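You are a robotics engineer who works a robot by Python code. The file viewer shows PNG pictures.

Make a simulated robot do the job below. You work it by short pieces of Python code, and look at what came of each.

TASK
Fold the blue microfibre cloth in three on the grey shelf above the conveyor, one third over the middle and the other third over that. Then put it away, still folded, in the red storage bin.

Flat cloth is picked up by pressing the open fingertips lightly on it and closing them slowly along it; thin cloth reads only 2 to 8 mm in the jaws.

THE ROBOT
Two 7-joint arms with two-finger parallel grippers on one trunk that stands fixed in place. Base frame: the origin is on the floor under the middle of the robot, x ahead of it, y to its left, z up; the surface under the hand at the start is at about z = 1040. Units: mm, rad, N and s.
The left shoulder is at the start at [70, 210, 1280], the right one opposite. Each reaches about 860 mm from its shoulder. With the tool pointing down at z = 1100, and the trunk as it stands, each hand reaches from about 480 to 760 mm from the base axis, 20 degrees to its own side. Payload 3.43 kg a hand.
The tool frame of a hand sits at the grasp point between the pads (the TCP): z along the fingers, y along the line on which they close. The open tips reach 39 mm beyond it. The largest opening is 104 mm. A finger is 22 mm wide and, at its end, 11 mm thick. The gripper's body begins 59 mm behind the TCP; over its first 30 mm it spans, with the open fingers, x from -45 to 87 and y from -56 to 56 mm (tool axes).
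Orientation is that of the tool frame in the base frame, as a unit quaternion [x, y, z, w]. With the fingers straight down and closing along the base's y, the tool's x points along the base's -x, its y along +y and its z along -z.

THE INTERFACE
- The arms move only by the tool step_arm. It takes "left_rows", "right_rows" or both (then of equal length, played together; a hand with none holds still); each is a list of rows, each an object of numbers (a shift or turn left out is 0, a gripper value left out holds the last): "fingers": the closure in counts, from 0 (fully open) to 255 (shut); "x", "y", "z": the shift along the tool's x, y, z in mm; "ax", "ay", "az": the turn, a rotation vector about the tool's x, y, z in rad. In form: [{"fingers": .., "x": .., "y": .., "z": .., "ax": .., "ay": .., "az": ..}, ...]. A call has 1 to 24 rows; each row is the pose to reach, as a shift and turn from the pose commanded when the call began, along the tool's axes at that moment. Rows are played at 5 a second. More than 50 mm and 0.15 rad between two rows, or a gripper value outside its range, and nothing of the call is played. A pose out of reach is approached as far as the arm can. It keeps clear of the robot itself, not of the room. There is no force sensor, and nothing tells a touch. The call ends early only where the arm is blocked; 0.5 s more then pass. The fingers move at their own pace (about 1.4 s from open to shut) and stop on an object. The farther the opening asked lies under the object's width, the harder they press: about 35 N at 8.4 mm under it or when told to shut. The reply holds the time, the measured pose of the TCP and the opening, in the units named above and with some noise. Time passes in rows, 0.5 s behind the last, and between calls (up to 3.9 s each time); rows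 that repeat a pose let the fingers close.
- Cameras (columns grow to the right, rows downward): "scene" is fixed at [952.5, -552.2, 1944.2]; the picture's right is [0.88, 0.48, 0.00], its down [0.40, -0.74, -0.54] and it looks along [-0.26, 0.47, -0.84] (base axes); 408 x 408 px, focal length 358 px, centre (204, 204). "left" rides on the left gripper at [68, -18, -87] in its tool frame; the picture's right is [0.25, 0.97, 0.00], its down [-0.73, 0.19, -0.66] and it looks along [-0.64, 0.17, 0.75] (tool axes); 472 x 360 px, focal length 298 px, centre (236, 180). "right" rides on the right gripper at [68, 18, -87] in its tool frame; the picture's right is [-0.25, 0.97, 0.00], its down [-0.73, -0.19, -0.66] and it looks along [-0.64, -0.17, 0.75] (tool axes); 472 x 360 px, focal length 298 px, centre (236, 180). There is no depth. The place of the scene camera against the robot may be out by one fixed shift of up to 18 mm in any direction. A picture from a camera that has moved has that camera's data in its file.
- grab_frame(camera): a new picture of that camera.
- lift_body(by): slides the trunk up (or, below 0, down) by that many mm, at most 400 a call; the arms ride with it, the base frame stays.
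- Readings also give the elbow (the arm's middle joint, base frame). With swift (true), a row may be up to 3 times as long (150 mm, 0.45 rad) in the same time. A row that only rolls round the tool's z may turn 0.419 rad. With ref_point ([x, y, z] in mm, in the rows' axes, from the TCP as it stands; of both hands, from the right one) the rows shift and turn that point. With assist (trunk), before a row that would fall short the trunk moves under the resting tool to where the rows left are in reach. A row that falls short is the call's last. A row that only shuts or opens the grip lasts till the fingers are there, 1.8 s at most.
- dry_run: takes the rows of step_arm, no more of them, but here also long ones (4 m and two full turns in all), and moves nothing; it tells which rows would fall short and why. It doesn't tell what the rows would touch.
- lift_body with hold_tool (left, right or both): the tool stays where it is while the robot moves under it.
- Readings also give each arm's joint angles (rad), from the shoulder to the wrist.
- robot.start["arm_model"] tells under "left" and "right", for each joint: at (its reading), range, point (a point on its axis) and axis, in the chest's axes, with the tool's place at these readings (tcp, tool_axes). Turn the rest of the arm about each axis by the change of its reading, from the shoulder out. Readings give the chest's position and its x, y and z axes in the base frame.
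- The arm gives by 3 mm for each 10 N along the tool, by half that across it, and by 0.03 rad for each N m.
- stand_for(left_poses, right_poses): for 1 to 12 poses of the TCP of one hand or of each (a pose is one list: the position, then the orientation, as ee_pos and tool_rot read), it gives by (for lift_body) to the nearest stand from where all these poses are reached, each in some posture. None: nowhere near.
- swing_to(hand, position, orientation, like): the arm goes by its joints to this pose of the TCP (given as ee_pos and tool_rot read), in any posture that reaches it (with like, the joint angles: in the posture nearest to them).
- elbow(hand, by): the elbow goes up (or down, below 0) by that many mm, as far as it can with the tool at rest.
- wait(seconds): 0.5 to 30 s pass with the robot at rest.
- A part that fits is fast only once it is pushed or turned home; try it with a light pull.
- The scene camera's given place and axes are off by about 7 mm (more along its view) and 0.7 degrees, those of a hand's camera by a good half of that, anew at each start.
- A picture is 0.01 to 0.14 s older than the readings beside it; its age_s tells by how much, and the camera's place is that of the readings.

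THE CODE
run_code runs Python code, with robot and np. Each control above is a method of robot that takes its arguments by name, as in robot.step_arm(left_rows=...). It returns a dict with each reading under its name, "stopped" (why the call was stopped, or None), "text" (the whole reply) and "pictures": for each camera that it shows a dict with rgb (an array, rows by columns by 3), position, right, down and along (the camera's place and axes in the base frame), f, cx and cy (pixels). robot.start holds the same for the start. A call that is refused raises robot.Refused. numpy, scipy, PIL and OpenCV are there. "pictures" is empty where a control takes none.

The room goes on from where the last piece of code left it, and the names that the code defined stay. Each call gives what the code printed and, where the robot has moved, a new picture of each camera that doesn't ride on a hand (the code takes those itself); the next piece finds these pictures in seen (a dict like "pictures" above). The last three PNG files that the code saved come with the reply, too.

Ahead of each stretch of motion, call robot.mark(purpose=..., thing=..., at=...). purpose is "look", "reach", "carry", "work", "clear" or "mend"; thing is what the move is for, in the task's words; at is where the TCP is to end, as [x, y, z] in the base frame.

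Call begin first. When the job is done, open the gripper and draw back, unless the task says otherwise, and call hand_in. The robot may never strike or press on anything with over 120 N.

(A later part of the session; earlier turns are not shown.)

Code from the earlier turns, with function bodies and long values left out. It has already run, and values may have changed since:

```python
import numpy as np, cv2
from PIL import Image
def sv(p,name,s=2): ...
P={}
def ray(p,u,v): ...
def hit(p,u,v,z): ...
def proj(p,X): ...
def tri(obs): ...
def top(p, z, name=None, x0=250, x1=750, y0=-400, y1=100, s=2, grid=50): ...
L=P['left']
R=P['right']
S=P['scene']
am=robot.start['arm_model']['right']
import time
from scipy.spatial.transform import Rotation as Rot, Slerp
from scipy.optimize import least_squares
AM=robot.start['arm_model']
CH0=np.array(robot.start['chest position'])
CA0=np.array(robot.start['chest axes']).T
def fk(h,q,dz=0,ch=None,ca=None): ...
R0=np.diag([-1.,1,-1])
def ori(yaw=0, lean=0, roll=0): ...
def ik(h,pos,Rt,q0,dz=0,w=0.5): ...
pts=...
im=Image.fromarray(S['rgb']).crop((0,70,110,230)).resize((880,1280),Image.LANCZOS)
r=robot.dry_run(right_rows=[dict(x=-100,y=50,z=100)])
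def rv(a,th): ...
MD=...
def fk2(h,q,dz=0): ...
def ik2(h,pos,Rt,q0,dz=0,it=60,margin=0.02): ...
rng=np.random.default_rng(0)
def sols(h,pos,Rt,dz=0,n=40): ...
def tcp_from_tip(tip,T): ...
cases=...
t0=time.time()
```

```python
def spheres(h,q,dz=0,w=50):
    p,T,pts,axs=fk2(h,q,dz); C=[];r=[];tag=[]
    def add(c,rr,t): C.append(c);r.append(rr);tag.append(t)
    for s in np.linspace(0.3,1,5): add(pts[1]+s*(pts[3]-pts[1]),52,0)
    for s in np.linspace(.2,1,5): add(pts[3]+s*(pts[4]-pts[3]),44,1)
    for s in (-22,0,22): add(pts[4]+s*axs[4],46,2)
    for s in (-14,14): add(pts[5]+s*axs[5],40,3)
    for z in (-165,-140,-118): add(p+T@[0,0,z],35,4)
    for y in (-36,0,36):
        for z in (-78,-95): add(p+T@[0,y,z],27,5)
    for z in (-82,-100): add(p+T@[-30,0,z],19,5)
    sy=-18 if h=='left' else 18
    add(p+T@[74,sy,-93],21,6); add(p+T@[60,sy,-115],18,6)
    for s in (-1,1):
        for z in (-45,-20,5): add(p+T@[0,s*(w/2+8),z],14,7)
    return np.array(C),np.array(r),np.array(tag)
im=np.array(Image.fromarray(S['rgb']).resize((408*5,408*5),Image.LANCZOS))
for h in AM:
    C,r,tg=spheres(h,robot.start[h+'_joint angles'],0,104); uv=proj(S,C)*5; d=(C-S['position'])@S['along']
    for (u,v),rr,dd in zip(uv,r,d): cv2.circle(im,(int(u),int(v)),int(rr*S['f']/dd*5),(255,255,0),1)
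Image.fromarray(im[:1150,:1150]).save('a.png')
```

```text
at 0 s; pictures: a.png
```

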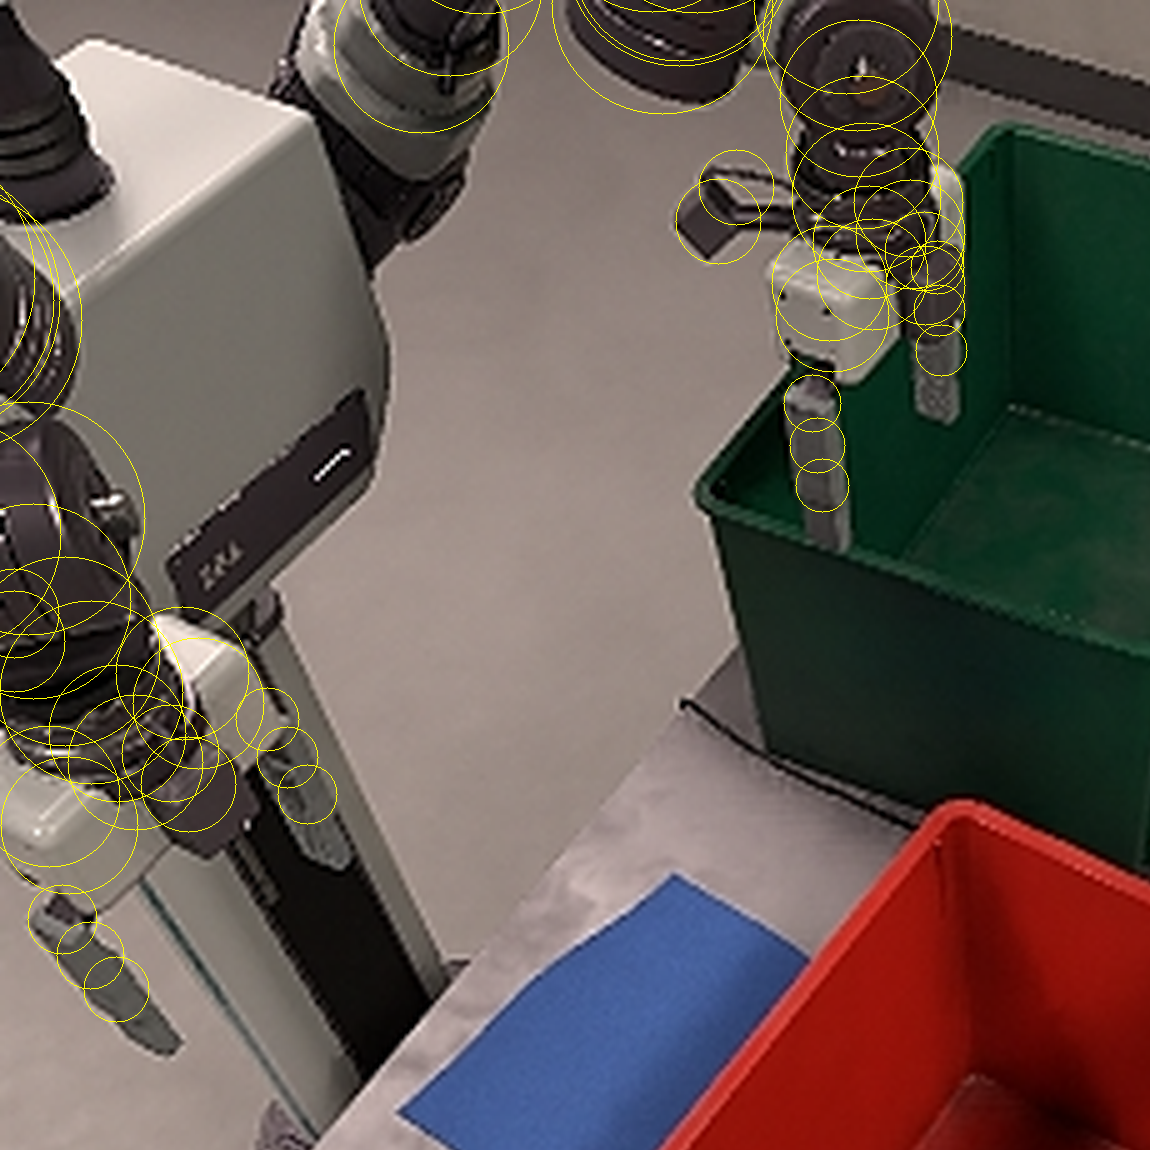

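```python
from scipy.spatial import cKDTree
def binpts(rim,zr,inset_top=12,inset_bot=19):
    rim=np.array(rim,float); c=rim.mean(0); out=[]
    def ring(ins,z):
        e1=(rim[1]-rim[0]);e1/=np.linalg.norm(e1); e2=(rim[3]-rim[0]);e2/=np.linalg.norm(e2)
        k=[rim[0]+ins*(e1+e2),rim[1]+ins*(-e1+e2),rim[2]+ins*(-e1-e2),rim[3]+ins*(e1-e2)]
        for i in range(4):
            a,b=k[i],k[(i+1)%4]
            for s in np.linspace(0,1,int(np.linalg.norm(b-a)/6)): out.append([*(a+s*(b-a)),z])
    for ins in (0,6,13): ring(ins,zr); ring(ins,zr-12)
    for z in np.arange(1040,zr,6):
        ins=inset_bot+(inset_top-inset_bot)*(z-1040)/(zr-1040); ring(ins-2,z); ring(ins+2,z)
    return np.array(out)
RED=binpts([(641,-326),(651,-61),(1017,-81),(1007,-344)],1264)
GRN=binpts([(415,44),(389,450),(680,467),(706,58)],1264)
KR=cKDTree(RED);KG=cKDTree(GRN)
def clear(h,q,dz=0,w=50,det=False):
    C,r,tg=spheres(h,q,dz,w)
    dr=KR.query(C)[0]-r; dg=KG.query(C)[0]-r
    ds=np.hypot(np.maximum(0,362-C[:,0]),np.maximum(0,C[:,2]-1040))-r; ds[tg==7]+=20
    if det: return dict(red=(round(dr.min()),int(tg[dr.argmin()])),green=(round(dg.min()),int(tg[dg.argmin()])),shelf=(round(ds.min()),int(tg[ds.argmin()])))
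    return min(dr.min(),dg.min(),ds.min())
def mutual(ql,qr,dz=0,w=10):
    C,r,_=spheres('left',ql,dz,w);C2,r2,_=spheres('right',qr,dz,w)
    return (np.linalg.norm(C[:,None]-C2[None],axis=2)-r[:,None]-r2[None]).min()
def family(h,pos,T,q0,dz,step=0.06,n=80):
    q,e=ik2(h,pos,T,q0,dz)
    if e>0.5: return []
    res={1:[],-1:[]}; m=MD[h]
    for sg in (1,-1):
        qq=q.copy(); prev=None
        for k in range(n):
            p,_,pts,axs=fk2(h,qq,dz); J=np.vstack([np.cross(axs,p-pts).T,200*axs.T]); nv=np.linalg.svd(J)[2][-1]
            if prev is None: nv=nv*sg*np.sign(nv[2])
            elif nv@prev<0: nv=-nv
            prev=nv; q2=qq+step*nv
            if (q2<m['rg'][:,0]+.02).any() or (q2>m['rg'][:,1]-.02).any(): break
            qq,e=ik2(h,pos,T,q2,dz,10)
            if e>0.5: break
            res[sg].append(qq)
    return res[-1][::-1]+[q]+res[1]
def report(h,tip,T,dz,seeds,w=50):
    pos=tcp_from_tip(tip,T); done=[]
    for q0 in seeds:
        q,e=ik2(h,pos,T,q0,dz)
        if e>0.5 or any(np.abs(np.array(F)-q).max(1).min()<0.1 for F in done): continue
        F=family(h,pos,T,q,dz); done.append(F)
        cl=[clear(h,q,dz,w) for q in F]; i=int(np.argmax(cl))
        print('    fam n=%d'%len(F),'elb',fk2(h,F[0],dz)[2][3].round(0),fk2(h,F[-1],dz)[2][3].round(0),'clear min/max %.0f %.0f'%(min(cl),max(cl)),F[i].round(2),clear(h,F[i],dz,w,True))
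    return done
seedL=[[1.9,-.3,-2.1,.9,-1,.3,2.7],[1.3,-.3,-1.5,1.,-1,-.4,2.1],[.8,0,-1,1.5,0,-1.4,.8],[2.1,-.3,-2,2,-1.1,-.4,-2.6]]
seedR=[[1.4,.6,-1.6,1.4,-1.4,0,2.5],[.4,.4,-.6,1.6,0,-1.5,.8],[1.8,-.3,2.4,1.6,.6,0,-2.7],[-1,2.5,.8,1.7,-1,0,2.8]]
for dz in (0,80,165):
  for tip,yaw,lean in [((642,-135,1040),-30,25),((505,-108,1065),-30,45),((440,-90,1040),-30,40),((580,-115,1065),-30,15)]:
    print(dz,'L',tip,yaw,lean); report('left',tip,ori(yaw,lean),dz,seedL)
  for tip,yaw,lean in [((612,-275,1040),5,22),((472,-250,1065),5,45),((410,-235,1040),5,40),((550,-263,1065),5,5)]:
    print(dz,'R',tip,yaw,lean); report('right',tip,ori(yaw,lean),dz,seedR)
```

```text
0 L (505, -108, 1065) -30 45
    fam n=41 elb [ 393.  199. 1131.] [219.  66. 990.] clear min/max -29 36 [ 0.39 -0.38 -0.46  2.12 -0.45 -1.88  0.37] {'red': (151, 7), 'green': (36, 3), 'shelf': (45, 6)}
    fam n=2 elb [ 299.   64. 1512.] [ 306.   72. 1510.] clear min/max 36 36 [ 2.41 -0.34 -2.46  2.12 -0.35 -0.53 -2.98] {'red': (151, 7), 'green': (36, 3), 'shelf': (45, 6)}
0 L (440, -90, 1040) -30 40
    fam n=23 elb [ 302.   60. 1507.] [ 414.  160. 1362.] clear min/max 32 32 [ 2.41 -0.37 -2.35  2.28 -0.49 -0.58 -2.82] {'red': (217, 7), 'green': (59, 5), 'shelf': (32, 7)}
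0 L (580, -115, 1065) -30 15
    fam n=31 elb [ 344.   76. 1466.] [ 410.  127. 1350.] clear min/max 35 63 [ 2.23 -0.32 -2.51  1.37 -0.39  0.55  2.95] {'red': (63, 7), 'green': (79, 2), 'shelf': (64, 7)}
0 R (612, -275, 1040) 5 22
    fam n=25 elb [ 329. -398. 1437.] [ 339. -443. 1302.] clear min/max 38 38 [ 1.67  0.8  -1.53  1.66 -1.4  -0.19  2.32] {'red': (41, 7), 'green': (280, 5), 'shelf': (38, 7)}
    fam n=2 elb [ 386. -103. 1406.] [ 385. -106. 1412.] clear min/max 38 38 [ 2.01 -0.37  2.13  1.71  1.06 -0.03 -2.98] {'red': (42, 7), 'green': (161, 0), 'shelf': (38, 7)}
    fam n=10 elb [ 329. -399. 1436.] [ 330. -429. 1386.] clear min/max 38 38 [-1.02  2.47  0.8   1.74 -0.87  0.04  2.51] {'red': (42, 7), 'green': (278, 2), 'shelf': (38, 7)}
0 R (472, -250, 1065) 5 45
0 R (410, -235, 1040) 5 40
0 R (550, -263, 1065) 5 5
    fam n=18 elb [ 329. -365. 1470.] [ 347. -411. 1380.] clear min/max 65 65 [ 1.95  0.68 -1.86  1.63 -1.45  0.22  2.41] {'red': (68, 5), 'green': (256, 5), 'shelf': (65, 7)}
    fam n=5 elb [ 369. -102. 1442.] [ 362. -116. 1463.] clear min/max 65 65 [ 2.17 -0.34  2.28  1.7   1.    0.41 -2.96] {'red': (68, 5), 'green': (202, 0), 'shelf': (65, 7)}
    fam n=8 elb [ 335. -390. 1437.] [ 343. -406. 1399.] clear min/max 65 65 [-1.01  2.52  0.94  1.68 -1.18  0.34  2.49] {'red': (67, 5), 'green': (256, 5), 'shelf': (65, 7)}
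80 L (642, -135, 1040) -30 25
    fam n=82 elb [ 390.   75. 1442.] [ 323.   69. 1153.] clear min/max -43 6 [ 1.9  -0.34 -2.54  1.16 -0.43  0.25  2.82] {'red': (6, 7), 'green': (71, 1), 'shelf': (37, 7)}
80 L (505, -108, 1065) -30 45
    fam n=12 elb [ 424.  182. 1397.] [ 421.  208. 1296.] clear min/max -20 32 [ 1.7   0.   -1.95  2.02 -1.06 -0.82  2.98] {'red': (151, 7), 'green': (32, 1), 'shelf': (45, 6)}
    fam n=53 elb [ 334.  196. 1122.] [ 187.   73. 1053.] clear min/max 14 37 [ 0.58  0.03 -1.13  2.04  0.76 -1.65 -0.02] {'red': (151, 7), 'green': (37, 3), 'shelf': (39, 0)}
80 L (440, -90, 1040) -30 40
    fam n=53 elb [ 376.  220. 1179.] [ 123.   74. 1036.] clear min/max -12 32 [ 0.27 -0.03 -0.8   2.2  -0.19 -1.75  0.49] {'red': (217, 7), 'green': (59, 5), 'shelf': (32, 7)}
    fam n=18 elb [ 368.   63. 1492.] [ 423.  157. 1362.] clear min/max 32 32 [ 1.9  -0.23 -2.21  2.19 -0.96 -0.79 -2.89] {'red': (217, 7), 'green': (59, 5), 'shelf': (32, 7)}
80 L (580, -115, 1065) -30 15
    fam n=32 elb [ 372.   73. 1492.] [ 417.  129. 1357.] clear min/max 41 62 [ 2.06 -0.34 -2.53  1.34 -0.42  0.4   2.92] {'red': (62, 7), 'green': (84, 3), 'shelf': (64, 7)}
    fam n=14 elb [ 334.   74. 1162.] [ 314.   64. 1145.] clear min/max 17 21 [ 0.76 -0.38 -0.5   1.36  0.19 -1.94 -0.07] {'red': (62, 7), 'green': (21, 1), 'shelf': (64, 0)}
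80 R (612, -275, 1040) 5 22
    fam n=32 elb [ 355. -395. 1469.] [ 335. -439. 1296.] clear min/max 38 38 [ 1.52  0.81 -1.59  1.63 -1.23 -0.29  2.26] {'red': (41, 7), 'green': (280, 5), 'shelf': (38, 7)}
    fam n=29 elb [ 292. -275. 1089.] [ 311. -171. 1101.] clear min/max 27 34 [ 0.6   0.2  -0.13  1.71  0.66 -1.98 -0.62] {'red': (41, 7), 'green': (244, 2), 'shelf': (34, 0)}
    fam n=4 elb [ 404. -105. 1429.] [ 403. -117. 1448.] clear min/max 38 38 [ 1.84 -0.36  2.16  1.67  0.99 -0.17 -2.95] {'red': (41, 7), 'green': (178, 0), 'shelf': (38, 7)}
    fam n=1 elb [ 354. -397. 1467.] [ 354. -397. 1467.] clear min/max 38 38 [-1.13  2.54  0.62  1.72 -0.63 -0.05  2.54] {'red': (42, 7), 'green': (280, 3), 'shelf': (38, 7)}
80 R (472, -250, 1065) 5 45
    fam n=9 elb [ 130. -178. 1011.] [ 157.  -96. 1034.] clear min/max 54 55 [ 0.11 -0.2   0.27  2.49  0.3  -1.83 -0.69] {'red': (193, 7), 'green': (255, 5), 'shelf': (55, 6)}
    fam n=17 elb [ 333. -413. 1491.] [ 293. -476. 1440.] clear min/max 54 55 [-1.07  2.31  0.38  2.49 -0.26 -1.05  2.43] {'red': (193, 7), 'green': (255, 5), 'shelf': (55, 6)}
80 R (410, -235, 1040) 5 40
80 R (550, -263, 1065) 5 5
    fam n=21 elb [ 356. -370. 1500.] [ 357. -418. 1390.] clear min/max 65 65 [ 1.69  0.71 -1.71  1.61 -1.45  0.02  2.38] {'red': (67, 5), 'green': (256, 5), 'shelf': (65, 7)}
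    fam n=4 elb [ 392. -103. 1472.] [ 389. -114. 1488.] clear min/max 65 65 [ 2.01 -0.33  2.32  1.7   0.92  0.25 -2.98] {'red': (67, 5), 'green': (224, 0), 'shelf': (65, 7)}
    fam n=1 elb [ 356. -391. 1473.] [ 356. -391. 1473.] clear min/max 65 65 [-1.13  2.55  0.82  1.69 -0.99  0.23  2.53] {'red': (68, 5), 'green': (256, 5), 'shelf': (65, 7)}
165 L (642, -135, 1040) -30 25
    fam n=78 elb [ 400.   75. 1448.] [ 299.   68. 1213.] clear min/max -42 6 [ 1.57 -0.27 -2.26  0.95 -0.68  0.06  2.44] {'red': (6, 7), 'green': (69, 1), 'shelf': (37, 7)}
165 L (505, -108, 1065) -30 45
    fam n=86 elb [ 413.  117. 1483.] [ 168.  146. 1109.] clear min/max -35 40 [ 0.23 -0.11 -0.88  1.89  0.77 -1.32 -0.42] {'red': (151, 7), 'green': (40, 3), 'shelf': (45, 6)}
165 L (440, -90, 1040) -30 40
    fam n=13 elb [ 418.  175. 1376.] [ 381.  218. 1271.] clear min/max -28 32 [ 1.41 -0.02 -2.03  2.01 -1.11 -1.03  2.98] {'red': (217, 7), 'green': (34, 1), 'shelf': (32, 7)}
    fam n=62 elb [ 242.  208. 1134.] [ 217.  194. 1121.] clear min/max 18 32 [ 0.34  0.18 -1.04  2.05 -0.12 -1.47  0.73] {'red': (217, 7), 'green': (59, 5), 'shelf': (32, 7)}
    fam n=1 elb [ 394.   66. 1485.] [ 394.   66. 1485.] clear min/max 32 32 [ 1.76 -0.37 -2.49  2.03 -0.69 -0.9  -2.98] {'red': (217, 7), 'green': (59, 5), 'shelf': (32, 7)}
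165 L (580, -115, 1065) -30 15
    fam n=38 elb [ 395.   74. 1504.] [ 401.  123. 1345.] clear min/max 29 63 [ 1.68 -0.23 -2.18  1.16 -0.86  0.13  2.54] {'red': (63, 7), 'green': (83, 3), 'shelf': (64, 7)}
    fam n=30 elb [ 300.   60. 1218.] [ 292.   69. 1205.] clear min/max -9 27 [ 0.71 -0.38 -0.66  1.16  0.86 -1.73 -0.61] {'red': (62, 7), 'green': (27, 1), 'shelf': (64, 7)}
165 R (612, -275, 1040) 5 22
    fam n=41 elb [ 375. -389. 1491.] [ 313. -411. 1280.] clear min/max 38 38 [ 1.36  0.78 -1.64  1.54 -1.02 -0.37  2.15] {'red': (41, 7), 'green': (280, 5), 'shelf': (38, 7)}
    fam n=62 elb [ 293. -260. 1172.] [ 309. -191. 1182.] clear min/max 37 38 [ 0.67 -0.11  0.75  1.44 -1.45 -1.82  0.65] {'red': (41, 7), 'green': (215, 0), 'shelf': (38, 7)}
    fam n=10 elb [ 410. -104. 1435.] [ 418. -141. 1486.] clear min/max 38 38 [ 1.75 -0.25  2.4   1.58  0.73 -0.22 -2.98] {'red': (41, 7), 'green': (237, 0), 'shelf': (38, 7)}
165 R (472, -250, 1065) 5 45
    fam n=63 elb [ 276. -499. 1417.] [ 110. -382. 1137.] clear min/max 55 55 [ 0.86  1.17 -1.54  2.32 -0.24 -1.08  1.71] {'red': (193, 7), 'green': (256, 5), 'shelf': (55, 6)}
    fam n=13 elb [ 113. -192. 1092.] [ 125.  -86. 1116.] clear min/max 55 55 [ 0.08 -0.38  0.33  2.32  0.89 -1.57 -1.45] {'red': (193, 7), 'green': (214, 2), 'shelf': (55, 6)}
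165 R (410, -235, 1040) 5 40
    fam n=63 elb [ 269. -493. 1360.] [ 106. -437. 1174.] clear min/max 32 32 [ 0.27  1.07 -0.88  2.42 -0.59 -1.19  1.76] {'red': (254, 7), 'green': (254, 5), 'shelf': (32, 7)}
    fam n=18 elb [  45. -268. 1095.] [  53.  -89. 1111.] clear min/max 32 32 [-0.17  0.1  -0.25  2.43  1.3  -1.5  -1.13] {'red': (254, 7), 'green': (247, 2), 'shelf': (32, 7)}
165 R (550, -263, 1065) 5 5
    fam n=25 elb [ 380. -367. 1524.] [ 357. -415. 1396.] clear min/max 65 65 [ 1.46  0.7  -1.64  1.52 -1.36 -0.13  2.3 ] {'red': (67, 5), 'green': (256, 5), 'shelf': (65, 7)}
    fam n=7 elb [ 408. -103. 1485.] [ 409. -126. 1517.] clear min/max 65 65 [ 1.84 -0.3   2.38  1.63  0.81  0.14 -2.97] {'red': (68, 5), 'green': (253, 0), 'shelf': (65, 7)}
at 0 s; pictures: none, as the robot has not moved
```

```python
seedB=[[1.4,.6,-1.6,1.0,-1.4,0,2.5],[1.4,0,-1.6,.6,-1.0,0,.8],[1.6,0,2.4,.6,.6,0,-2.7],[1.6,0,0,.4,0,-1,0],[1.6,0,-2.5,.5,0,.5,1.5],[1.6,0,2.5,.5,0,.5,-1.5]]
for dz in (165,):
  for tip,yaw,lean,roll in [((750,-215,1100),0,12,90),((750,-215,1100),0,12,-90),((750,-215,1070),0,12,90),((780,-215,1100),0,22,90),((780,-215,1100),0,22,-90),((850,-215,1180),0,40,90),((850,-215,1180),0,40,-90),((905,-215,1255),0,55,90),((905,-215,1255),0,55,-90),((925,-215,1255),0,62,90)]:
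    print(dz,tip,yaw,lean,roll); report('right',tip,ori(yaw,lean,roll),dz,seedB,w=10)
rs=[robot.grab_frame(camera='left') for i in range(6)]
print(rs[0].keys()); print(rs[0]['text'])
```

```text
165 (750, -215, 1100) 0 12 90
    fam n=50 elb [ 424. -233. 1410.] [ 424. -191. 1406.] clear min/max -8 -0 [ 1.19  0.08 -0.04  0.46 -0.57 -1.42  2.09] {'red': (0, 5), 'green': (182, 6), 'shelf': (97, 7)}
165 (750, -215, 1100) 0 12 -90
    fam n=50 elb [ 423. -234. 1406.] [ 424. -192. 1410.] clear min/max -8 -0 [ 1.2   0.08 -0.05  0.45 -0.58 -1.41 -1.04] {'red': (0, 5), 'green': (225, 5), 'shelf': (97, 7)}
165 (750, -215, 1070) 0 12 90
    fam n=41 elb [ 421. -230. 1389.] [ 422. -196. 1391.] clear min/max -24 -5 [ 1.33 -0.06  0.22  0.06  0.53 -1.12  1.03] {'red': (-5, 2), 'green': (187, 2), 'shelf': (67, 7)}
165 (780, -215, 1100) 0 22 90
    fam n=67 elb [ 424. -228. 1409.] [ 424. -197. 1408.] clear min/max -14 9 [ 1.25 -0.13  0.37  0.39  0.81 -1.05  0.68] {'red': (9, 5), 'green': (171, 2), 'shelf': (93, 7)}
    fam n=16 elb [ 418. -249. 1382.] [ 426. -200. 1438.] clear min/max 9 9 [ 1.6  -0.07  2.48  0.52  0.68  0.51 -0.87] {'red': (9, 5), 'green': (184, 6), 'shelf': (93, 7)}
165 (780, -215, 1100) 0 22 -90
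    fam n=16 elb [ 426. -226. 1438.] [ 419. -177. 1383.] clear min/max 4 4 [ 1.54  0.06 -2.32  0.36 -0.83  0.48  0.64] {'red': (4, 6), 'green': (200, 2), 'shelf': (93, 7)}
    fam n=67 elb [ 424. -228. 1409.] [ 424. -197. 1408.] clear min/max -14 4 [ 1.38  0.11 -0.61  0.12 -0.86 -0.8  -0.6 ] {'red': (4, 6), 'green': (226, 5), 'shelf': (93, 7)}
165 (850, -215, 1180) 0 40 90
    fam n=82 elb [ 423. -250. 1416.] [ 425. -183. 1424.] clear min/max 13 45 [ 1.49 -0.16  1.32  0.34  0.85 -0.3   0.03] {'red': (45, 6), 'green': (193, 6), 'shelf': (164, 7)}
    fam n=81 elb [ 402. -233. 1318.] [ 425. -185. 1472.] clear min/max 13 45 [ 1.51 -0.15  1.42  0.34  0.85 -0.23 -0.04] {'red': (45, 6), 'green': (193, 6), 'shelf': (164, 7)}
165 (850, -215, 1180) 0 40 -90
    fam n=90 elb [ 424. -241. 1472.] [ 408. -169. 1341.] clear min/max 8 8 [ 1.64  0.17 -2.19  0.56 -0.66  0.16  0.68] {'red': (8, 6), 'green': (231, 5), 'shelf': (164, 7)}
    fam n=81 elb [ 424. -245. 1422.] [ 424. -176. 1417.] clear min/max 8 8 [ 1.46 -0.17  1.14  0.36  0.84 -0.43 -2.98] {'red': (8, 6), 'green': (214, 2), 'shelf': (164, 7)}
165 (905, -215, 1255) 0 55 90
    fam n=84 elb [ 424. -251. 1427.] [ 426. -183. 1446.] clear min/max 42 78 [ 1.49 -0.18  1.23  0.39  0.6  -0.36  0.17] {'red': (78, 5), 'green': (217, 6), 'shelf': (226, 5)}
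    fam n=81 elb [ 415. -249. 1366.] [ 425. -190. 1474.] clear min/max 42 78 [ 1.47 -0.18  1.13  0.41  0.59 -0.41  0.25] {'red': (78, 5), 'green': (216, 0), 'shelf': (226, 5)}
165 (905, -215, 1255) 0 55 -90
    fam n=88 elb [ 424. -237. 1473.] [ 419. -167. 1388.] clear min/max 39 40 [ 1.67  0.16 -2.24  0.51 -0.45  0.07  0.72] {'red': (40, 6), 'green': (248, 2), 'shelf': (226, 5)}
    fam n=81 elb [ 425. -244. 1441.] [ 424. -174. 1428.] clear min/max 39 40 [ 1.46 -0.18  1.11  0.41  0.59 -0.42 -2.88] {'red': (40, 6), 'green': (215, 0), 'shelf': (226, 5)}
165 (925, -215, 1255) 0 62 90
    fam n=84 elb [ 423. -241. 1412.] [ 426. -191. 1428.] clear min/max 24 65 [ 1.39 -0.16  0.98  0.38  0.37 -0.4   0.47] {'red': (65, 3), 'green': (206, 2), 'shelf': (211, 5)}
    fam n=81 elb [ 418. -245. 1376.] [ 426. -196. 1444.] clear min/max 24 69 [ 1.64 -0.09  2.55  0.46  0.24  0.05 -1.  ] {'red': (69, 6), 'green': (217, 6), 'shelf': (211, 5)}
dict_keys(['stopped', 'text', 'taken', 'pictures'])
taken
at 0 s; pictures: none, as the robot has not moved
```

```python
def upfam(h,tip,T,dz,seeds,w=50,zmin=1340):
    pos=tcp_from_tip(tip,T); best=[]
    for q0 in seeds:
        q,e=ik2(h,pos,T,q0,dz)
        if e>0.5: continue
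        F=[f for f in family(h,pos,T,q,dz,0.08,40) if fk2(h,f,dz)[2][3][2]>zmin and (h=='right' or f[2]<0)]
        if len(F)>len(best): best=F
    if not best: return None
    cl=[clear(h,q,dz,w) for q in best]; el=[fk2(h,q,dz)[2][3][2] for q in best]; i=int(np.argmax(el))
    return len(best),round(min(el)),round(max(el)),round(min(cl)),round(max(cl)),best[i].round(2).tolist(),clear(h,best[i],dz,w,True)
for roll in (0,180):
  sd=[[1.6,-.1,-2.2,1.8,-.9,-.6,2.7 if roll==0 else -.4],[1.5,-.2,-2,1.0,-.9,0,2.4 if roll==0 else -.7]]
  for tip,opts in [((445,-90,1040),[(-20,25),(-30,25),(-40,25),(-30,35),(-40,35),(-30,45)]),((575,-115,1060),[(-20,10),(-30,5),(-30,10),(-30,20)]),((640,-140,1040),[(-15,25),(-25,25),(-25,35),(-20,45)]),((505,-112,1060),[(-20,35),(-30,35),(-25,45),(-20,55)])]:
    for yaw,lean in opts: print(roll,tip,yaw,lean,upfam('left',tip,ori(yaw,lean,roll),165,sd))
r=robot.dry_run(left_rows=[dict(x=50,y=-50,z=0)]); print({k:v for k,v in r.items() if k!='pictures'})
```

```text
0 (445, -90, 1040) -20 25 None
0 (445, -90, 1040) -30 25 (11, 1343, 1454, 27, 37, [1.64, -0.11, -2.14, 1.89, -0.93, -0.53, 2.98], {'red': (205, 7), 'green': (48, 3), 'shelf': (37, 7)})
0 (445, -90, 1040) -40 25 (20, 1346, 1530, 25, 32, [1.9, -0.31, -2.54, 1.93, -0.38, -0.43, 2.92], {'red': (198, 7), 'green': (30, 3), 'shelf': (37, 7)})
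0 (445, -90, 1040) -30 35 (7, 1342, 1412, 23, 34, [1.52, -0.06, -2.09, 1.97, -1.02, -0.85, 2.98], {'red': (209, 7), 'green': (45, 1), 'shelf': (34, 7)})
0 (445, -90, 1040) -40 35 (16, 1351, 1503, 3, 30, [1.81, -0.25, -2.53, 2.01, -0.37, -0.74, 2.85], {'red': (203, 7), 'green': (30, 2), 'shelf': (34, 7)})
0 (445, -90, 1040) -30 45 (5, 1343, 1388, 16, 30, [1.45, -0.05, -2.16, 2.02, -0.96, -1.13, 2.98], {'red': (214, 7), 'green': (33, 1), 'shelf': (30, 7)})
0 (575, -115, 1060) -20 10 (27, 1366, 1485, 51, 59, [1.77, -0.38, -2.47, 1.09, -0.66, 0.4, 2.89], {'red': (59, 5), 'green': (100, 3), 'shelf': (59, 7)})
0 (575, -115, 1060) -30 5 (13, 1408, 1451, 50, 50, [1.65, -0.38, -2.31, 0.84, -0.93, 0.48, 2.44], {'red': (50, 5), 'green': (105, 3), 'shelf': (60, 7)})
0 (575, -115, 1060) -30 10 (28, 1365, 1491, 50, 59, [1.79, -0.37, -2.52, 1.12, -0.57, 0.41, 2.76], {'red': (60, 5), 'green': (94, 3), 'shelf': (59, 7)})
0 (575, -115, 1060) -30 20 (26, 1341, 1511, 25, 58, [1.84, -0.33, -2.54, 1.36, -0.45, 0.11, 2.87], {'red': (70, 7), 'green': (71, 3), 'shelf': (58, 7)})
0 (640, -140, 1040) -15 25 (20, 1344, 1425, 17, 17, [1.57, -0.38, -2.32, 0.86, -0.77, 0.06, 2.75], {'red': (17, 7), 'green': (87, 1), 'shelf': (37, 7)})
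0 (640, -140, 1040) -25 25 (24, 1342, 1447, 11, 11, [1.65, -0.38, -2.52, 0.97, -0.53, 0.15, 2.77], {'red': (11, 7), 'green': (84, 1), 'shelf': (37, 7)})
0 (640, -140, 1040) -25 35 (18, 1347, 1454, 11, 15, [1.67, -0.33, -2.52, 1.18, -0.45, -0.17, 2.83], {'red': (15, 7), 'green': (64, 1), 'shelf': (34, 7)})
0 (640, -140, 1040) -20 45 (16, 1342, 1445, -9, 20, [1.64, -0.35, -2.54, 1.27, -0.47, -0.46, 2.97], {'red': (23, 7), 'green': (55, 1), 'shelf': (20, 6)})
0 (505, -112, 1060) -20 35 (6, 1344, 1399, 27, 53, [1.47, -0.08, -1.9, 1.72, -1.18, -0.76, 2.98], {'red': (154, 7), 'green': (53, 1), 'shelf': (54, 7)})
0 (505, -112, 1060) -30 35 (16, 1345, 1501, 23, 39, [1.79, -0.22, -2.37, 1.81, -0.61, -0.57, 2.98], {'red': (147, 7), 'green': (38, 3), 'shelf': (54, 7)})
0 (505, -112, 1060) -25 45 (8, 1346, 1424, 12, 40, [1.55, -0.11, -2.15, 1.85, -0.9, -0.94, 2.98], {'red': (155, 7), 'green': (42, 1), 'shelf': (40, 6)})
0 (505, -112, 1060) -20 55 (1, 1343, 1343, 10, 10, [1.31, -0.06, -1.98, 1.82, -1.12, -1.31, 2.98], {'red': (162, 7), 'green': (10, 1), 'shelf': (14, 6)})
180 (445, -90, 1040) -20 25 (16, 1363, 1514, 37, 37, [1.85, -0.36, -2.4, 1.88, -0.71, -0.42, 0.24], {'red': (177, 6), 'green': (65, 3), 'shelf': (37, 7)})
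180 (445, -90, 1040) -30 25 (20, 1345, 1531, 29, 37, [1.91, -0.38, -2.52, 1.92, -0.49, -0.43, 0.04], {'red': (175, 6), 'green': (47, 3), 'shelf': (37, 7)})
180 (445, -90, 1040) -40 25 (20, 1341, 1527, 24, 32, [1.89, -0.29, -2.52, 1.93, -0.4, -0.43, -0.24], {'red': (174, 6), 'green': (30, 3), 'shelf': (37, 7)})
180 (445, -90, 1040) -30 35 (16, 1351, 1504, 26, 34, [1.82, -0.36, -2.5, 2.0, -0.59, -0.74, 0.09], {'red': (198, 6), 'green': (58, 5), 'shelf': (34, 7)})
180 (445, -90, 1040) -40 35 (17, 1342, 1505, 1, 31, [1.82, -0.25, -2.54, 2.01, -0.36, -0.74, -0.29], {'red': (194, 6), 'green': (31, 2), 'shelf': (34, 7)})
180 (445, -90, 1040) -30 45 (14, 1341, 1469, 15, 30, [1.72, -0.37, -2.52, 2.04, -0.73, -1.03, 0.2], {'red': (214, 7), 'green': (57, 5), 'shelf': (30, 7)})
180 (575, -115, 1060) -20 10 (26, 1368, 1484, 12, 12, [1.76, -0.38, -2.46, 1.09, -0.68, 0.39, -0.26], {'red': (12, 6), 'green': (100, 3), 'shelf': (59, 7)})
180 (575, -115, 1060) -30 5 (12, 1409, 1450, 2, 2, [1.65, -0.38, -2.3, 0.83, -0.94, 0.47, -0.72], {'red': (2, 6), 'green': (105, 3), 'shelf': (60, 7)})
180 (575, -115, 1060) -30 10 (28, 1366, 1491, 12, 12, [1.79, -0.38, -2.53, 1.12, -0.56, 0.42, -0.37], {'red': (12, 6), 'green': (94, 3), 'shelf': (59, 7)})
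180 (575, -115, 1060) -30 20 (25, 1343, 1508, 27, 35, [1.83, -0.31, -2.51, 1.36, -0.48, 0.1, -0.29], {'red': (35, 6), 'green': (71, 3), 'shelf': (58, 7)})
180 (640, -140, 1040) -15 25 (21, 1340, 1426, -15, -15, [1.57, -0.38, -2.33, 0.86, -0.77, 0.06, -0.39], {'red': (-15, 6), 'green': (88, 1), 'shelf': (37, 7)})
180 (640, -140, 1040) -25 25 (24, 1343, 1448, -18, -18, [1.65, -0.38, -2.53, 0.97, -0.52, 0.16, -0.36], {'red': (-18, 6), 'green': (85, 1), 'shelf': (37, 7)})
180 (640, -140, 1040) -25 35 (19, 1341, 1455, 6, 6, [1.67, -0.33, -2.53, 1.18, -0.44, -0.16, -0.31], {'red': (6, 6), 'green': (64, 1), 'shelf': (34, 7)})
180 (640, -140, 1040) -20 45 (16, 1342, 1445, -9, 23, [1.64, -0.35, -2.54, 1.27, -0.47, -0.46, -0.18], {'red': (23, 7), 'green': (55, 1), 'shelf': (30, 7)})
180 (505, -112, 1060) -20 35 (18, 1346, 1514, 28, 54, [1.85, -0.38, -2.43, 1.78, -0.69, -0.52, 0.19], {'red': (137, 6), 'green': (62, 3), 'shelf': (54, 7)})
180 (505, -112, 1060) -30 35 (19, 1349, 1524, 24, 39, [1.88, -0.33, -2.51, 1.82, -0.47, -0.54, -0.06], {'red': (134, 6), 'green': (38, 3), 'shelf': (54, 7)})
180 (505, -112, 1060) -25 45 (16, 1346, 1494, 12, 50, [1.79, -0.37, -2.49, 1.87, -0.66, -0.82, 0.15], {'red': (155, 7), 'green': (54, 3), 'shelf': (50, 7)})
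180 (505, -112, 1060) -20 55 (12, 1342, 1431, 10, 46, [1.59, -0.37, -2.38, 1.82, -1.11, -1.09, 0.42], {'red': (162, 7), 'green': (71, 1), 'shelf': (46, 7)})
{'stopped': None, 'text': 'every row is in reach', 'every row is in reach': ''}
at 0 s; pictures: scene
```

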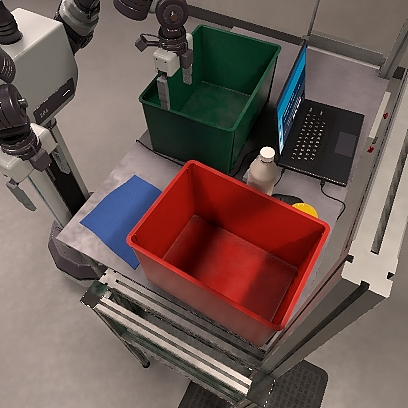

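```python
qL=np.array(robot.start['left_joint angles']); qR=np.array(robot.start['right_joint angles'])
for h,q in (('left',qL),('right',qR)):
    p,T,_,_=fk2(h,q); qq=q.copy()
    for dz in range(20,161,20):
        qq,e=ik2(h,p,T,qq,dz,margin=0.0)
    print(h,'hold',qq.round(2),round(e,1),fk2(h,qq,160)[2][3].round(0))
T=ori(5,30)
for tip in [(400,-270,1200),(410,-240,1040),(390,-250,1110)]:
  pos=tcp_from_tip(tip,T); q,e=ik2('right',pos,T,[.9,1.1,-1.4,2.3,-.5,-1,1.9],160); F=family('right',pos,T,q,160)
  print(tip,e,len(F))
  for f in F[::8]: print('   ',f.round(2),fk2('right',f,160)[2][3].round(0))
```

```text
left hold [ 2.18  0.22 -2.03  1.57 -1.27  0.59  2.87] 0.0 [ 366.  262. 1632.]
right hold [-0.59  2.35  0.7   2.1  -1.18  0.5   2.68] 0.0 [ 236. -449. 1647.]
(400, -270, 1200) 38.04751900599372 0
(410, -240, 1040) 0.07680440589892262 29
    [ 1.72  0.79 -2.54  2.41 -0.56 -1.    2.66] [ 334. -449. 1456.]
    [ 1.54  0.9  -2.22  2.41 -0.85 -0.99  2.7 ] [ 308. -474. 1416.]
    [ 1.32  0.97 -1.88  2.41 -1.09 -0.98  2.74] [ 286. -485. 1376.]
    [ 1.08  0.98 -1.54  2.42 -1.31 -0.97  2.76] [ 266. -488. 1336.]
(390, -250, 1110) 27.88923946597942 0
at 0 s; pictures: none, as the robot has not moved
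```

```python
qh=np.array([-0.59,2.35,0.7,2.1,-1.18,0.5,2.68])
for q0,name in ((qh,'hold'),(qR,'ride')):
 for tip,yaw,lean in [((460,-290,1200),10,12),((450,-270,1130),10,18)]:
  T=ori(yaw,lean); pos=tcp_from_tip(tip,T); q,e=ik2('right',pos,T,[1.5,.9,-2.0,2.3,-.9,-.5,2.6],160); F=family('right',pos,T,q,160)
  print(name,tip,round(e,1),len(F))
  for f in F[::9]:
    path=[q0+(f-q0)*s for s in np.linspace(0,1,21)]
    ps=np.array([fk2('right',x,160)[0] for x in path]); a,b=ps[0],ps[-1]; d=(b-a)/np.linalg.norm(b-a)
    dev=np.linalg.norm(np.cross(ps-a,d),axis=1).max()
    print('   ',f.round(2),fk2('right',f,160)[2][3].round(0),'dev',round(dev),'mid',ps[10].round(0),'clear',round(min(clear('right',x,160,104) for x in path)))
```

```text
hold (460, -290, 1200) 0.0 19
    [ 2.39  0.81 -2.53  2.19 -0.91  0.08  2.61] [ 265. -454. 1611.] dev 149 mid [ 380. -351. 1205.] clear 116
    [ 2.17  0.94 -2.16  2.18 -1.19  0.05  2.58] [ 269. -482. 1556.] dev 161 mid [ 365. -397. 1220.] clear 129
    [ 1.9   1.   -1.76  2.17 -1.43  0.02  2.57] [ 276. -493. 1506.] dev 169 mid [ 354. -426. 1234.] clear 140
hold (450, -270, 1130) 0.0 24
    [ 2.17  0.82 -2.53  2.3  -0.8  -0.29  2.65] [ 294. -458. 1563.] dev 158 mid [ 375. -359. 1172.] clear 73
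    [ 1.95  0.96 -2.16  2.29 -1.08 -0.29  2.64] [ 285. -486. 1507.] dev 171 mid [ 360. -406. 1189.] clear 85
    [ 1.67  1.02 -1.76  2.29 -1.31 -0.3   2.64] [ 280. -497. 1457.] dev 179 mid [ 350. -433. 1205.] clear 96
ride (460, -290, 1200) 0.0 19
    [ 2.39  0.81 -2.53  2.19 -0.91  0.08  2.61] [ 265. -454. 1611.] dev 218 mid [ 372. -418. 1249.] clear 137
    [ 2.17  0.94 -2.16  2.18 -1.19  0.05  2.58] [ 269. -482. 1556.] dev 228 mid [ 349. -456. 1271.] clear 149
    [ 1.9   1.   -1.76  2.17 -1.43  0.02  2.57] [ 276. -493. 1506.] dev 230 mid [ 334. -476. 1289.] clear 159
ride (450, -270, 1130) 0.0 24
    [ 2.17  0.82 -2.53  2.3  -0.8  -0.29  2.65] [ 294. -458. 1563.] dev 230 mid [ 370. -432. 1212.] clear 85
    [ 1.95  0.96 -2.16  2.29 -1.08 -0.29  2.64] [ 285. -486. 1507.] dev 240 mid [ 346. -470. 1236.] clear 98
    [ 1.67  1.02 -1.76  2.29 -1.31 -0.3   2.64] [ 280. -497. 1457.] dev 243 mid [ 333. -489. 1257.] clear 108
at 0 s; pictures: none, as the robot has not moved
```

```python
robot.mark(purpose="reach",thing="blue microfibre cloth",at=[438,-272,1172])
r=robot.lift_body(by=160,hold_tool="both"); print(r['text']); last=r
```

```text
clock: 3.1
left_ee_pos: [529.5, 82.5, 1328.7]
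left_tool_rot: [0.0, 1.0, 0.001, -0.001]
left_width: 103.9
left_joint angles: [2.187, 0.222, -2.035, 1.574, -1.258, 0.595, 2.876]
left_elbow: [365.2, 260.9, 1633.8]
right_ee_pos: [425.6, -312.5, 1318.3]
right_tool_rot: [0.001, 1.0, 0.001, -0.001]
right_width: 104.1
right_joint angles: [-0.586, 2.349, 0.691, 2.098, -1.176, 0.499, 2.681]
right_elbow: [234.2, -450.8, 1649.3]
trunk travel left (down, up): [-935.0, 5.0]
chest position: [5.4, -1.1, 1440.5]
chest axes: [[1.0, 0.0, -0.004], [0.0, 1.0, 0.0012], [0.004, -0.0012, 1.0]]
at 3 s; pictures: scene
```

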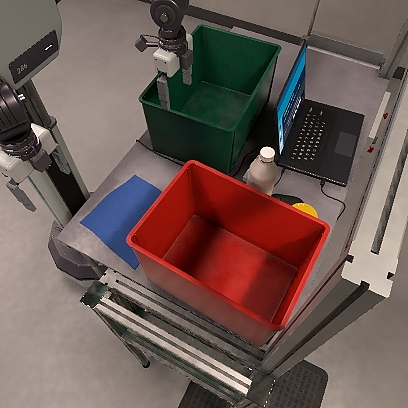

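```python
T=ori(8,18); pos=tcp_from_tip((450,-268,1135),T)
like,e=ik2('right',pos,T,[2.0,.93,-2.22,2.29,-1.03,-.29,2.64],160); print(like.round(2),e)
robot.mark(purpose="reach",thing="blue microfibre cloth",at=pos.round(0).tolist())
r=robot.swing_to(hand='right',position=pos.tolist(),orientation=Rot.from_matrix(T).as_quat().tolist(),like=like.tolist()); print(r['text']); last=r
CMD={'right':(pos.copy(),T.copy()),'left':(np.array([529.4,82.1,1329.8]),Rot.from_quat([0,1,.001,-.001]).as_matrix())}
print(pos,Rot.from_matrix(T).as_quat())
LOG=[]
def grab(c):
    p=robot.grab_frame(camera=c)['pictures'][c]; p=dict(p); p['cam']=c
    if c!='scene': p['ee']=np.array(last[c+'_ee_pos']); p['T']=Rot.from_quat(last[c+'_tool_rot']).as_matrix(); p['w']=last[c+'_width']
    LOG.append(p); return p
R1=grab('right'); sv(R1,'right.png'); top(R1,1040,'top_right.png')
S1=grab('scene'); sv(S1,'scene.png',3)
```

```text
[ 2.01  0.92 -2.23  2.3  -1.05 -0.29  2.71] 0.0007166798848510275
clock: 9.1
left_ee_pos: [529.4, 82.4, 1329.8]
left_tool_rot: [0.0, 1.0, 0.001, -0.001]
left_width: 103.9
left_joint angles: [2.19, 0.22, -2.037, 1.574, -1.258, 0.6, 2.876]
left_elbow: [363.0, 264.8, 1633.4]
right_ee_pos: [438.8, -269.7, 1171.7]
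right_tool_rot: [-0.067, 0.986, 0.013, 0.155]
right_width: 104.1
right_joint angles: [1.969, 0.944, -2.15, 2.328, -1.107, -0.293, 2.731]
right_elbow: [287.7, -481.8, 1513.2]
trunk travel left (down, up): [-935.0, 5.0]
chest position: [6.1, -1.5, 1438.5]
chest axes: [[1.0, 0.0, -0.004], [0.0, 1.0, 0.0011], [0.004, -0.0011, 1.0]]
[ 438.06562317 -269.67726728 1172.09120414] [-0.06889766  0.98528238  0.01091232  0.1560534 ]
at 9 s; pictures: scene, right.png, top_right.png, scene.png
```

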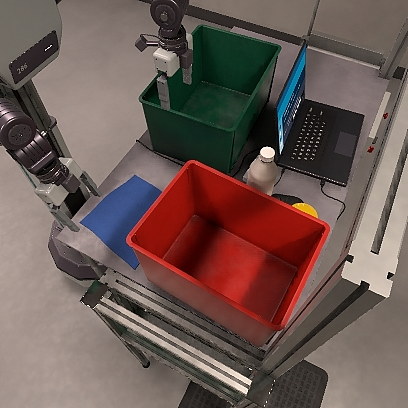

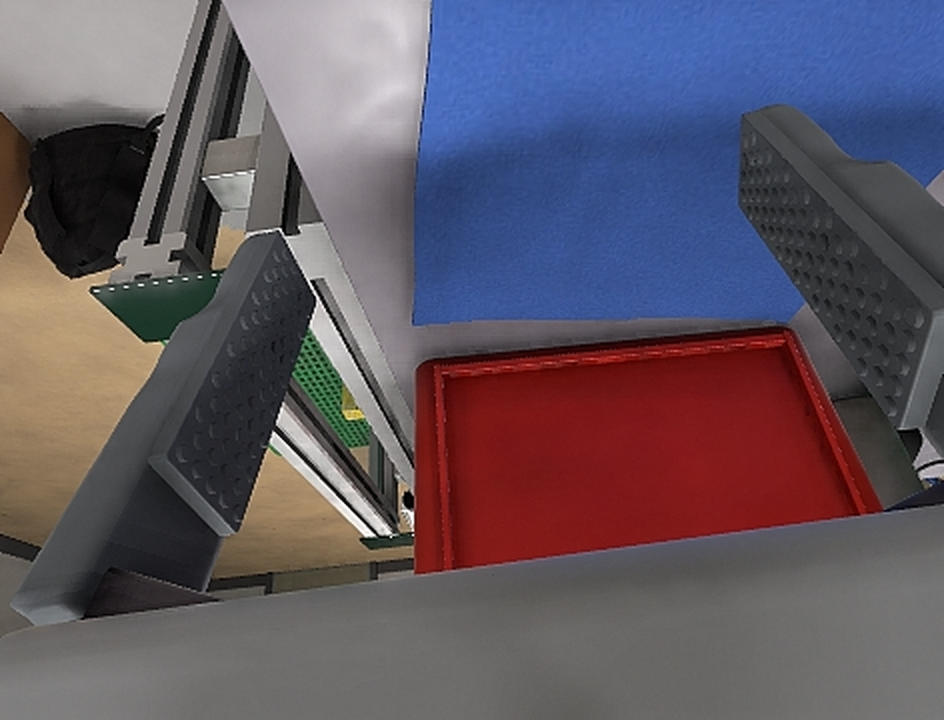

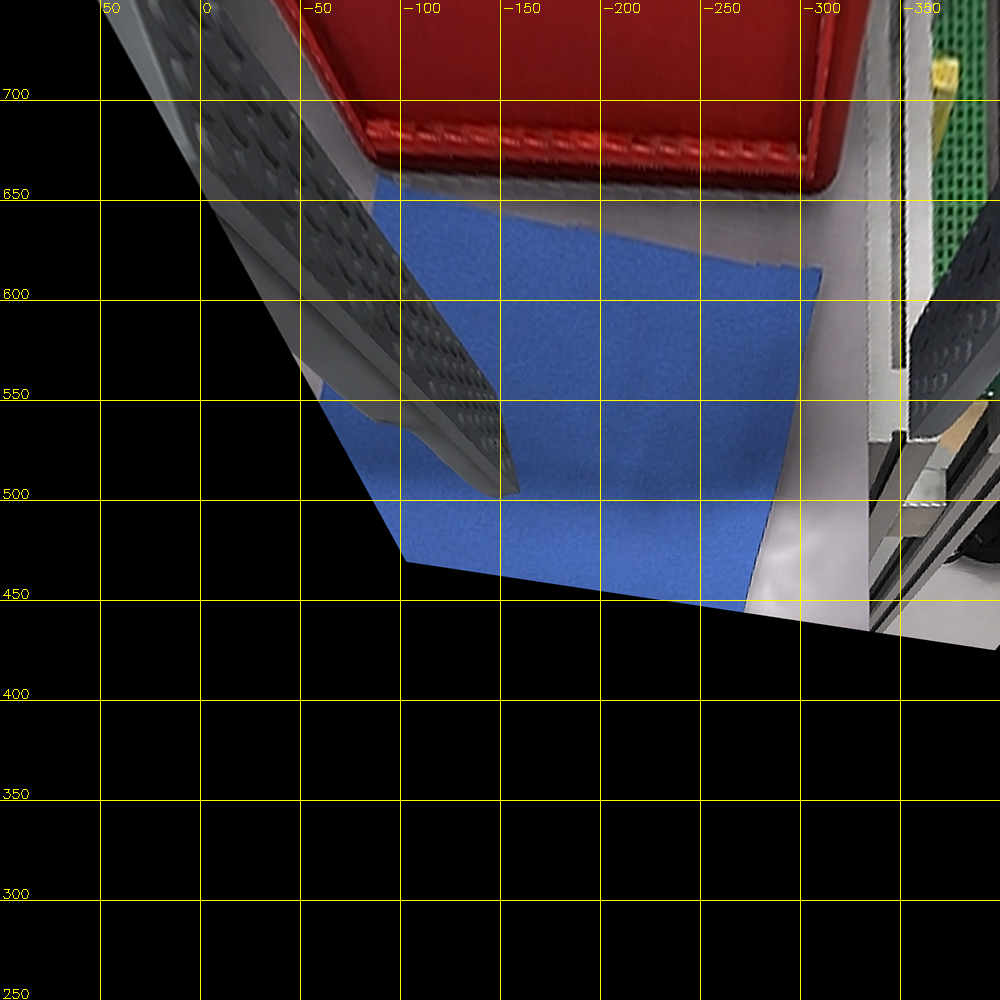

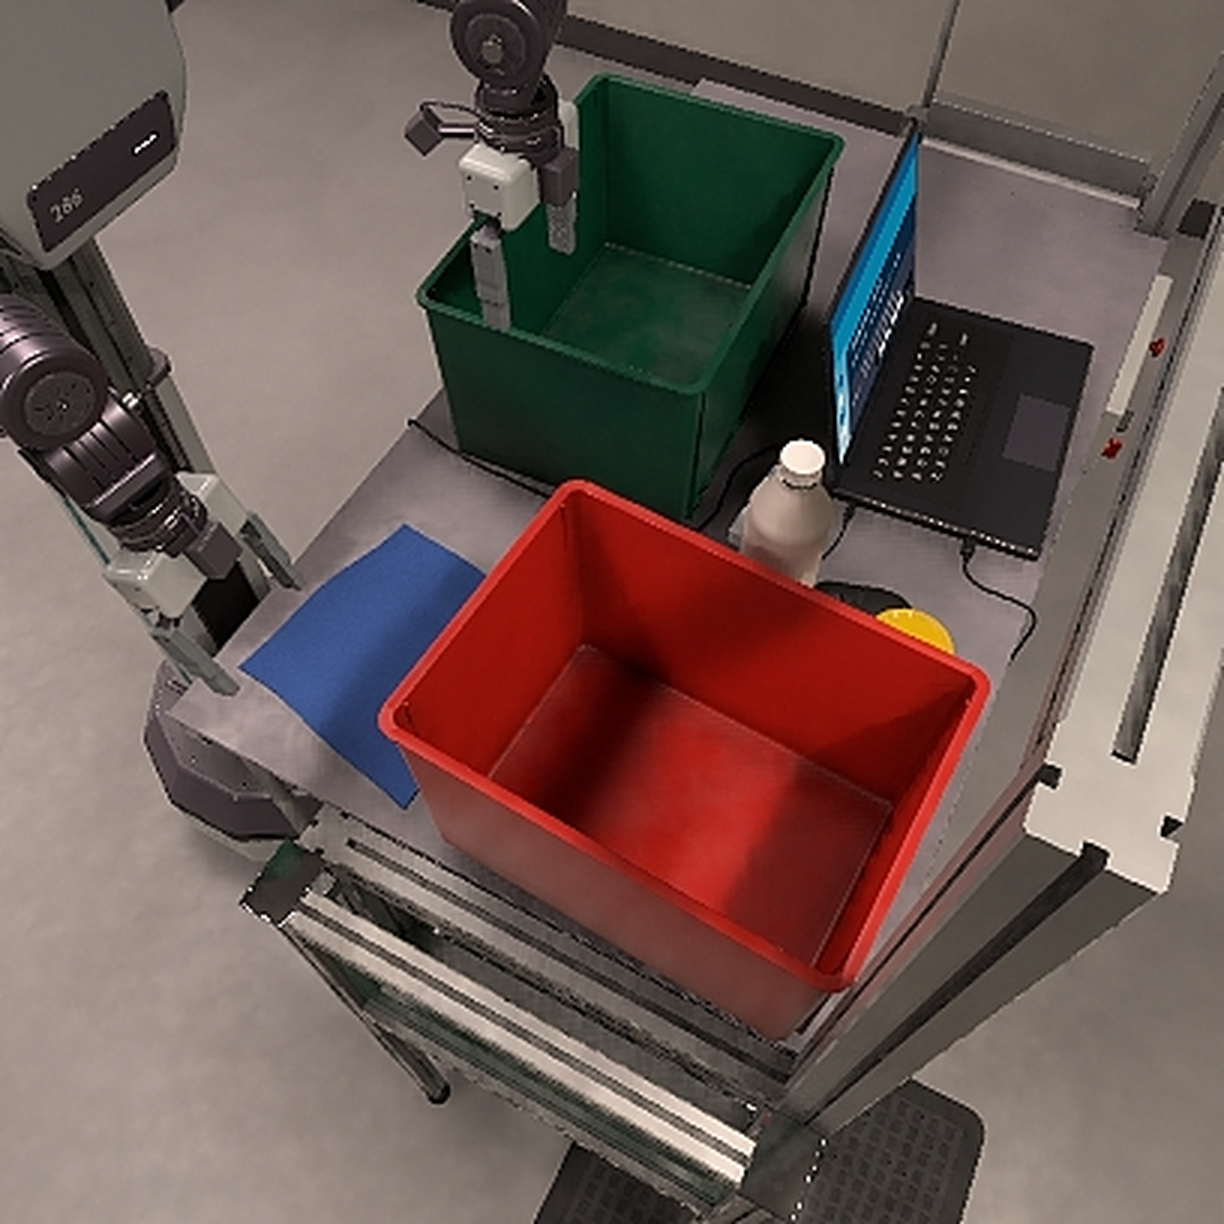

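```python
def counts(w): return float(np.clip(255*(1-w/104.),0,255))
def mkrows(h,poses,fing=None):
    p0,T0=CMD[h]; rows=[]
    for i,(p,T) in enumerate(poses):
        d=T0.T@(np.array(p)-p0); a=Rot.from_matrix(T0.T@T).as_rotvec()
        row=dict(x=float(d[0]),y=float(d[1]),z=float(d[2]),ax=float(a[0]),ay=float(a[1]),az=float(a[2]))
        if fing is not None and fing[i] is not None: row['fingers']=int(round(fing[i]))
        rows.append(row)
    return rows
def dzn(): return last['chest position'][2]-CH0[2]
def simulate(h,poses,q0=None,w=50):
    q=np.array(last[h+'_joint angles']) if q0 is None else q0; dz=dzn(); out=[]
    pf,Tf,_,_=fk2(h,q,dz); pp,TT=(pf,Tf)
    for p,T in poses:
        for s in (1/3,2/3,1):
            Ts=Rot.from_rotvec(s*Rot.from_matrix(T@TT.T).as_rotvec()).as_matrix()@TT
            q,e=ik2(h,pp+(p-pp)*s,Ts,q,dz,20,margin=0.005)
        pp,TT=p,T; out.append((q.copy(),e))
    return out
def check(PL=None,PR=None,w=50,every=1,qL0=None,qR0=None):
    sl=simulate('left',PL,qL0) if PL else None; sr=simulate('right',PR,qR0) if PR else None; dz=dzn()
    n=len(PL or PR)
    for i in range(n):
        if i%every and i!=n-1: continue
        s='%2d '%i
        for h,x in (('left',sl),('right',sr)):
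            if x:
                q,e=x[i]; c=clear(h,q,dz,w,True); s+='%s e%.0f %s elbz %.0f r%d g%d s%d | '%(h[0],e,np.array2string(q,precision=2,suppress_small=True,max_line_width=200),fk2(h,q,dz)[2][3][2],c['red'][0],c['green'][0],c['shelf'][0])
        ql=sl[i][0] if sl else np.array(last['left_joint angles']); qr=sr[i][0] if sr else np.array(last['right_joint angles'])
        print(s,'mut %.0f'%mutual(ql,qr,dz,w))
    return (sl[-1][0] if sl else None),(sr[-1][0] if sr else None)
def kw(PL,PR,fl,fr):
    k={}
    if PL: k['left_rows']=mkrows('left',PL,fl)
    if PR: k['right_rows']=mkrows('right',PR,fr)
    return k
def dry(PL=None,PR=None,fl=None,fr=None): print(robot.dry_run(**kw(PL,PR,fl,fr))['text'])
def go(PL=None,PR=None,fl=None,fr=None,**k):
    global last
    r=robot.step_arm(**kw(PL,PR,fl,fr),**k); last=r
    print('stopped:',r['stopped'],'clock',r['clock'],'chest z',r['chest position'][2])
    for h,Pp in (('left',PL),('right',PR)):
        if Pp: CMD[h]=(np.array(Pp[-1][0]),Pp[-1][1])
        Tm=Rot.from_quat(r[h+'_tool_rot']).as_matrix()
        print(h,'pos',r[h+'_ee_pos'],'err',(np.array(r[h+'_ee_pos'])-CMD[h][0]).round(1),'rot err',Rot.from_matrix(CMD[h][1].T@Tm).as_rotvec().round(3),'w',r[h+'_width'],'q',r[h+'_joint angles'],'elb',r[h+'_elbow'])
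    if r['stopped'] or 'short' in r['text']: print(r['text'])
    return r
from scipy.interpolate import PchipInterpolator, CubicSpline
def pose(tip,yaw,lean,roll=0):
    T=ori(yaw,lean,roll); return tcp_from_tip(tip,T),T
def spline(keys,n,ease=True):
    # keys: list of (t, x,y,z(tip), yaw,lean,roll)
    K=np.array(keys,float); f=PchipInterpolator(K[:,0],K[:,1:]); s=np.arange(1,n+1)/n
    if ease: s=0.6*s+0.4*(1-np.cos(np.pi*s))/2
    V=f(K[0,0]+s*(K[-1,0]-K[0,0])); return [pose(v[:3],*v[3:]) for v in V]
PL=spline([(0,529.4,82.1,1291,0,0,0),(.3,512,-40,1288,-18,6,0),(.55,478,-85,1215,-29,17,0),(1,436,-88,1078,-32,33,0)],14)
PR=spline([(0,450,-268,1135,8,18,0),(.4,444,-270,1126,8,20,0),(1,408,-252,1074,5,32,0)],14)
check(PL,PR,w=70); fl=[counts(104-62*min(1,(i+1)/10)) for i in range(14)]
dry(PL,PR,fl,fl)
```

```text
0 l e0 [ 2.18  0.15 -2.03  1.52 -1.24  0.61  2.85] elbz 1631 r145 g56 s291 | r e0 [ 1.96  0.95 -2.15  2.31 -1.1  -0.29  2.71] elbz 1511 r183 g255 s133 |  mut 247
 1 l e0 [ 2.18  0.1  -2.02  1.51 -1.23  0.61  2.83] elbz 1632 r138 g47 s291 | r e0 [ 1.96  0.95 -2.15  2.31 -1.1  -0.29  2.71] elbz 1510 r184 g256 s132 |  mut 222
 2 l e0 [ 2.18  0.04 -1.99  1.5  -1.21  0.59  2.83] elbz 1632 r139 g46 s290 | r e0 [ 1.96  0.95 -2.15  2.31 -1.1  -0.3   2.7 ] elbz 1509 r185 g256 s131 |  mut 196
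 3 l e0 [ 2.18  0.   -1.97  1.51 -1.18  0.56  2.82] elbz 1633 r146 g53 s289 | r e0 [ 1.95  0.96 -2.16  2.32 -1.09 -0.32  2.7 ] elbz 1507 r187 g257 s129 |  mut 172
 4 l e0 [ 2.18 -0.02 -1.94  1.55 -1.15  0.51  2.83] elbz 1633 r139 g64 s286 | r e0 [ 1.94  0.97 -2.16  2.33 -1.09 -0.34  2.7 ] elbz 1504 r190 g257 s127 |  mut 151
 5 l e0 [ 2.15 -0.03 -1.92  1.65 -1.1   0.37  2.87] elbz 1624 r136 g67 s264 | r e0 [ 1.93  0.97 -2.16  2.35 -1.08 -0.37  2.71] elbz 1501 r194 g258 s123 |  mut 125
 6 l e0 [ 2.1  -0.03 -1.92  1.78 -1.04  0.19  2.92] elbz 1608 r142 g74 s231 | r e0 [ 1.92  0.98 -2.17  2.36 -1.07 -0.41  2.71] elbz 1497 r198 g258 s119 |  mut 102
 7 l e0 [ 2.05 -0.03 -1.94  1.88 -1.01  0.03  2.98] elbz 1593 r153 g69 s202 | r e0 [ 1.9   0.98 -2.17  2.39 -1.06 -0.47  2.72] elbz 1492 r205 g258 s113 |  mut 92
 8 l e0 [ 1.92 -0.01 -1.87  1.95 -1.11 -0.16  3.  ] elbz 1553 r167 g55 s176 | r e0 [ 1.87  0.98 -2.18  2.41 -1.04 -0.54  2.74] elbz 1485 r214 g257 s106 |  mut 88
 9 l e0 [ 1.74  0.01 -1.74  2.   -1.29 -0.35  3.  ] elbz 1493 r183 g46 s151 | r e0 [ 1.83  0.98 -2.19  2.44 -1.03 -0.63  2.75] elbz 1477 r223 g257 s99 |  mut 86
10 l e0 [ 1.55  0.03 -1.63  2.02 -1.46 -0.52  3.  ] elbz 1430 r193 g42 s127 | r e0 [ 1.79  0.98 -2.21  2.46 -1.01 -0.72  2.77] elbz 1468 r231 g257 s90 |  mut 80
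11 l e1 [ 1.48  0.03 -1.65  2.04 -1.46 -0.63  3.  ] elbz 1404 r200 g44 s106 | r e0 [ 1.74  0.97 -2.22  2.48 -0.99 -0.81  2.78] elbz 1458 r238 g257 s82 |  mut 76
12 l e1 [ 1.42  0.03 -1.68  2.05 -1.46 -0.73  3.  ] elbz 1383 r206 g53 s88 | r e0 [ 1.7   0.96 -2.22  2.5  -0.97 -0.9   2.79] elbz 1448 r244 g258 s75 |  mut 72
13 l e0 [ 1.37  0.03 -1.7   2.05 -1.46 -0.81  3.  ] elbz 1365 r211 g49 s72 | r e0 [ 1.65  0.96 -2.23  2.51 -0.95 -0.97  2.79] elbz 1439 r249 g259 s69 |  mut 69
every row is in reach
at 9 s; pictures: scene
```

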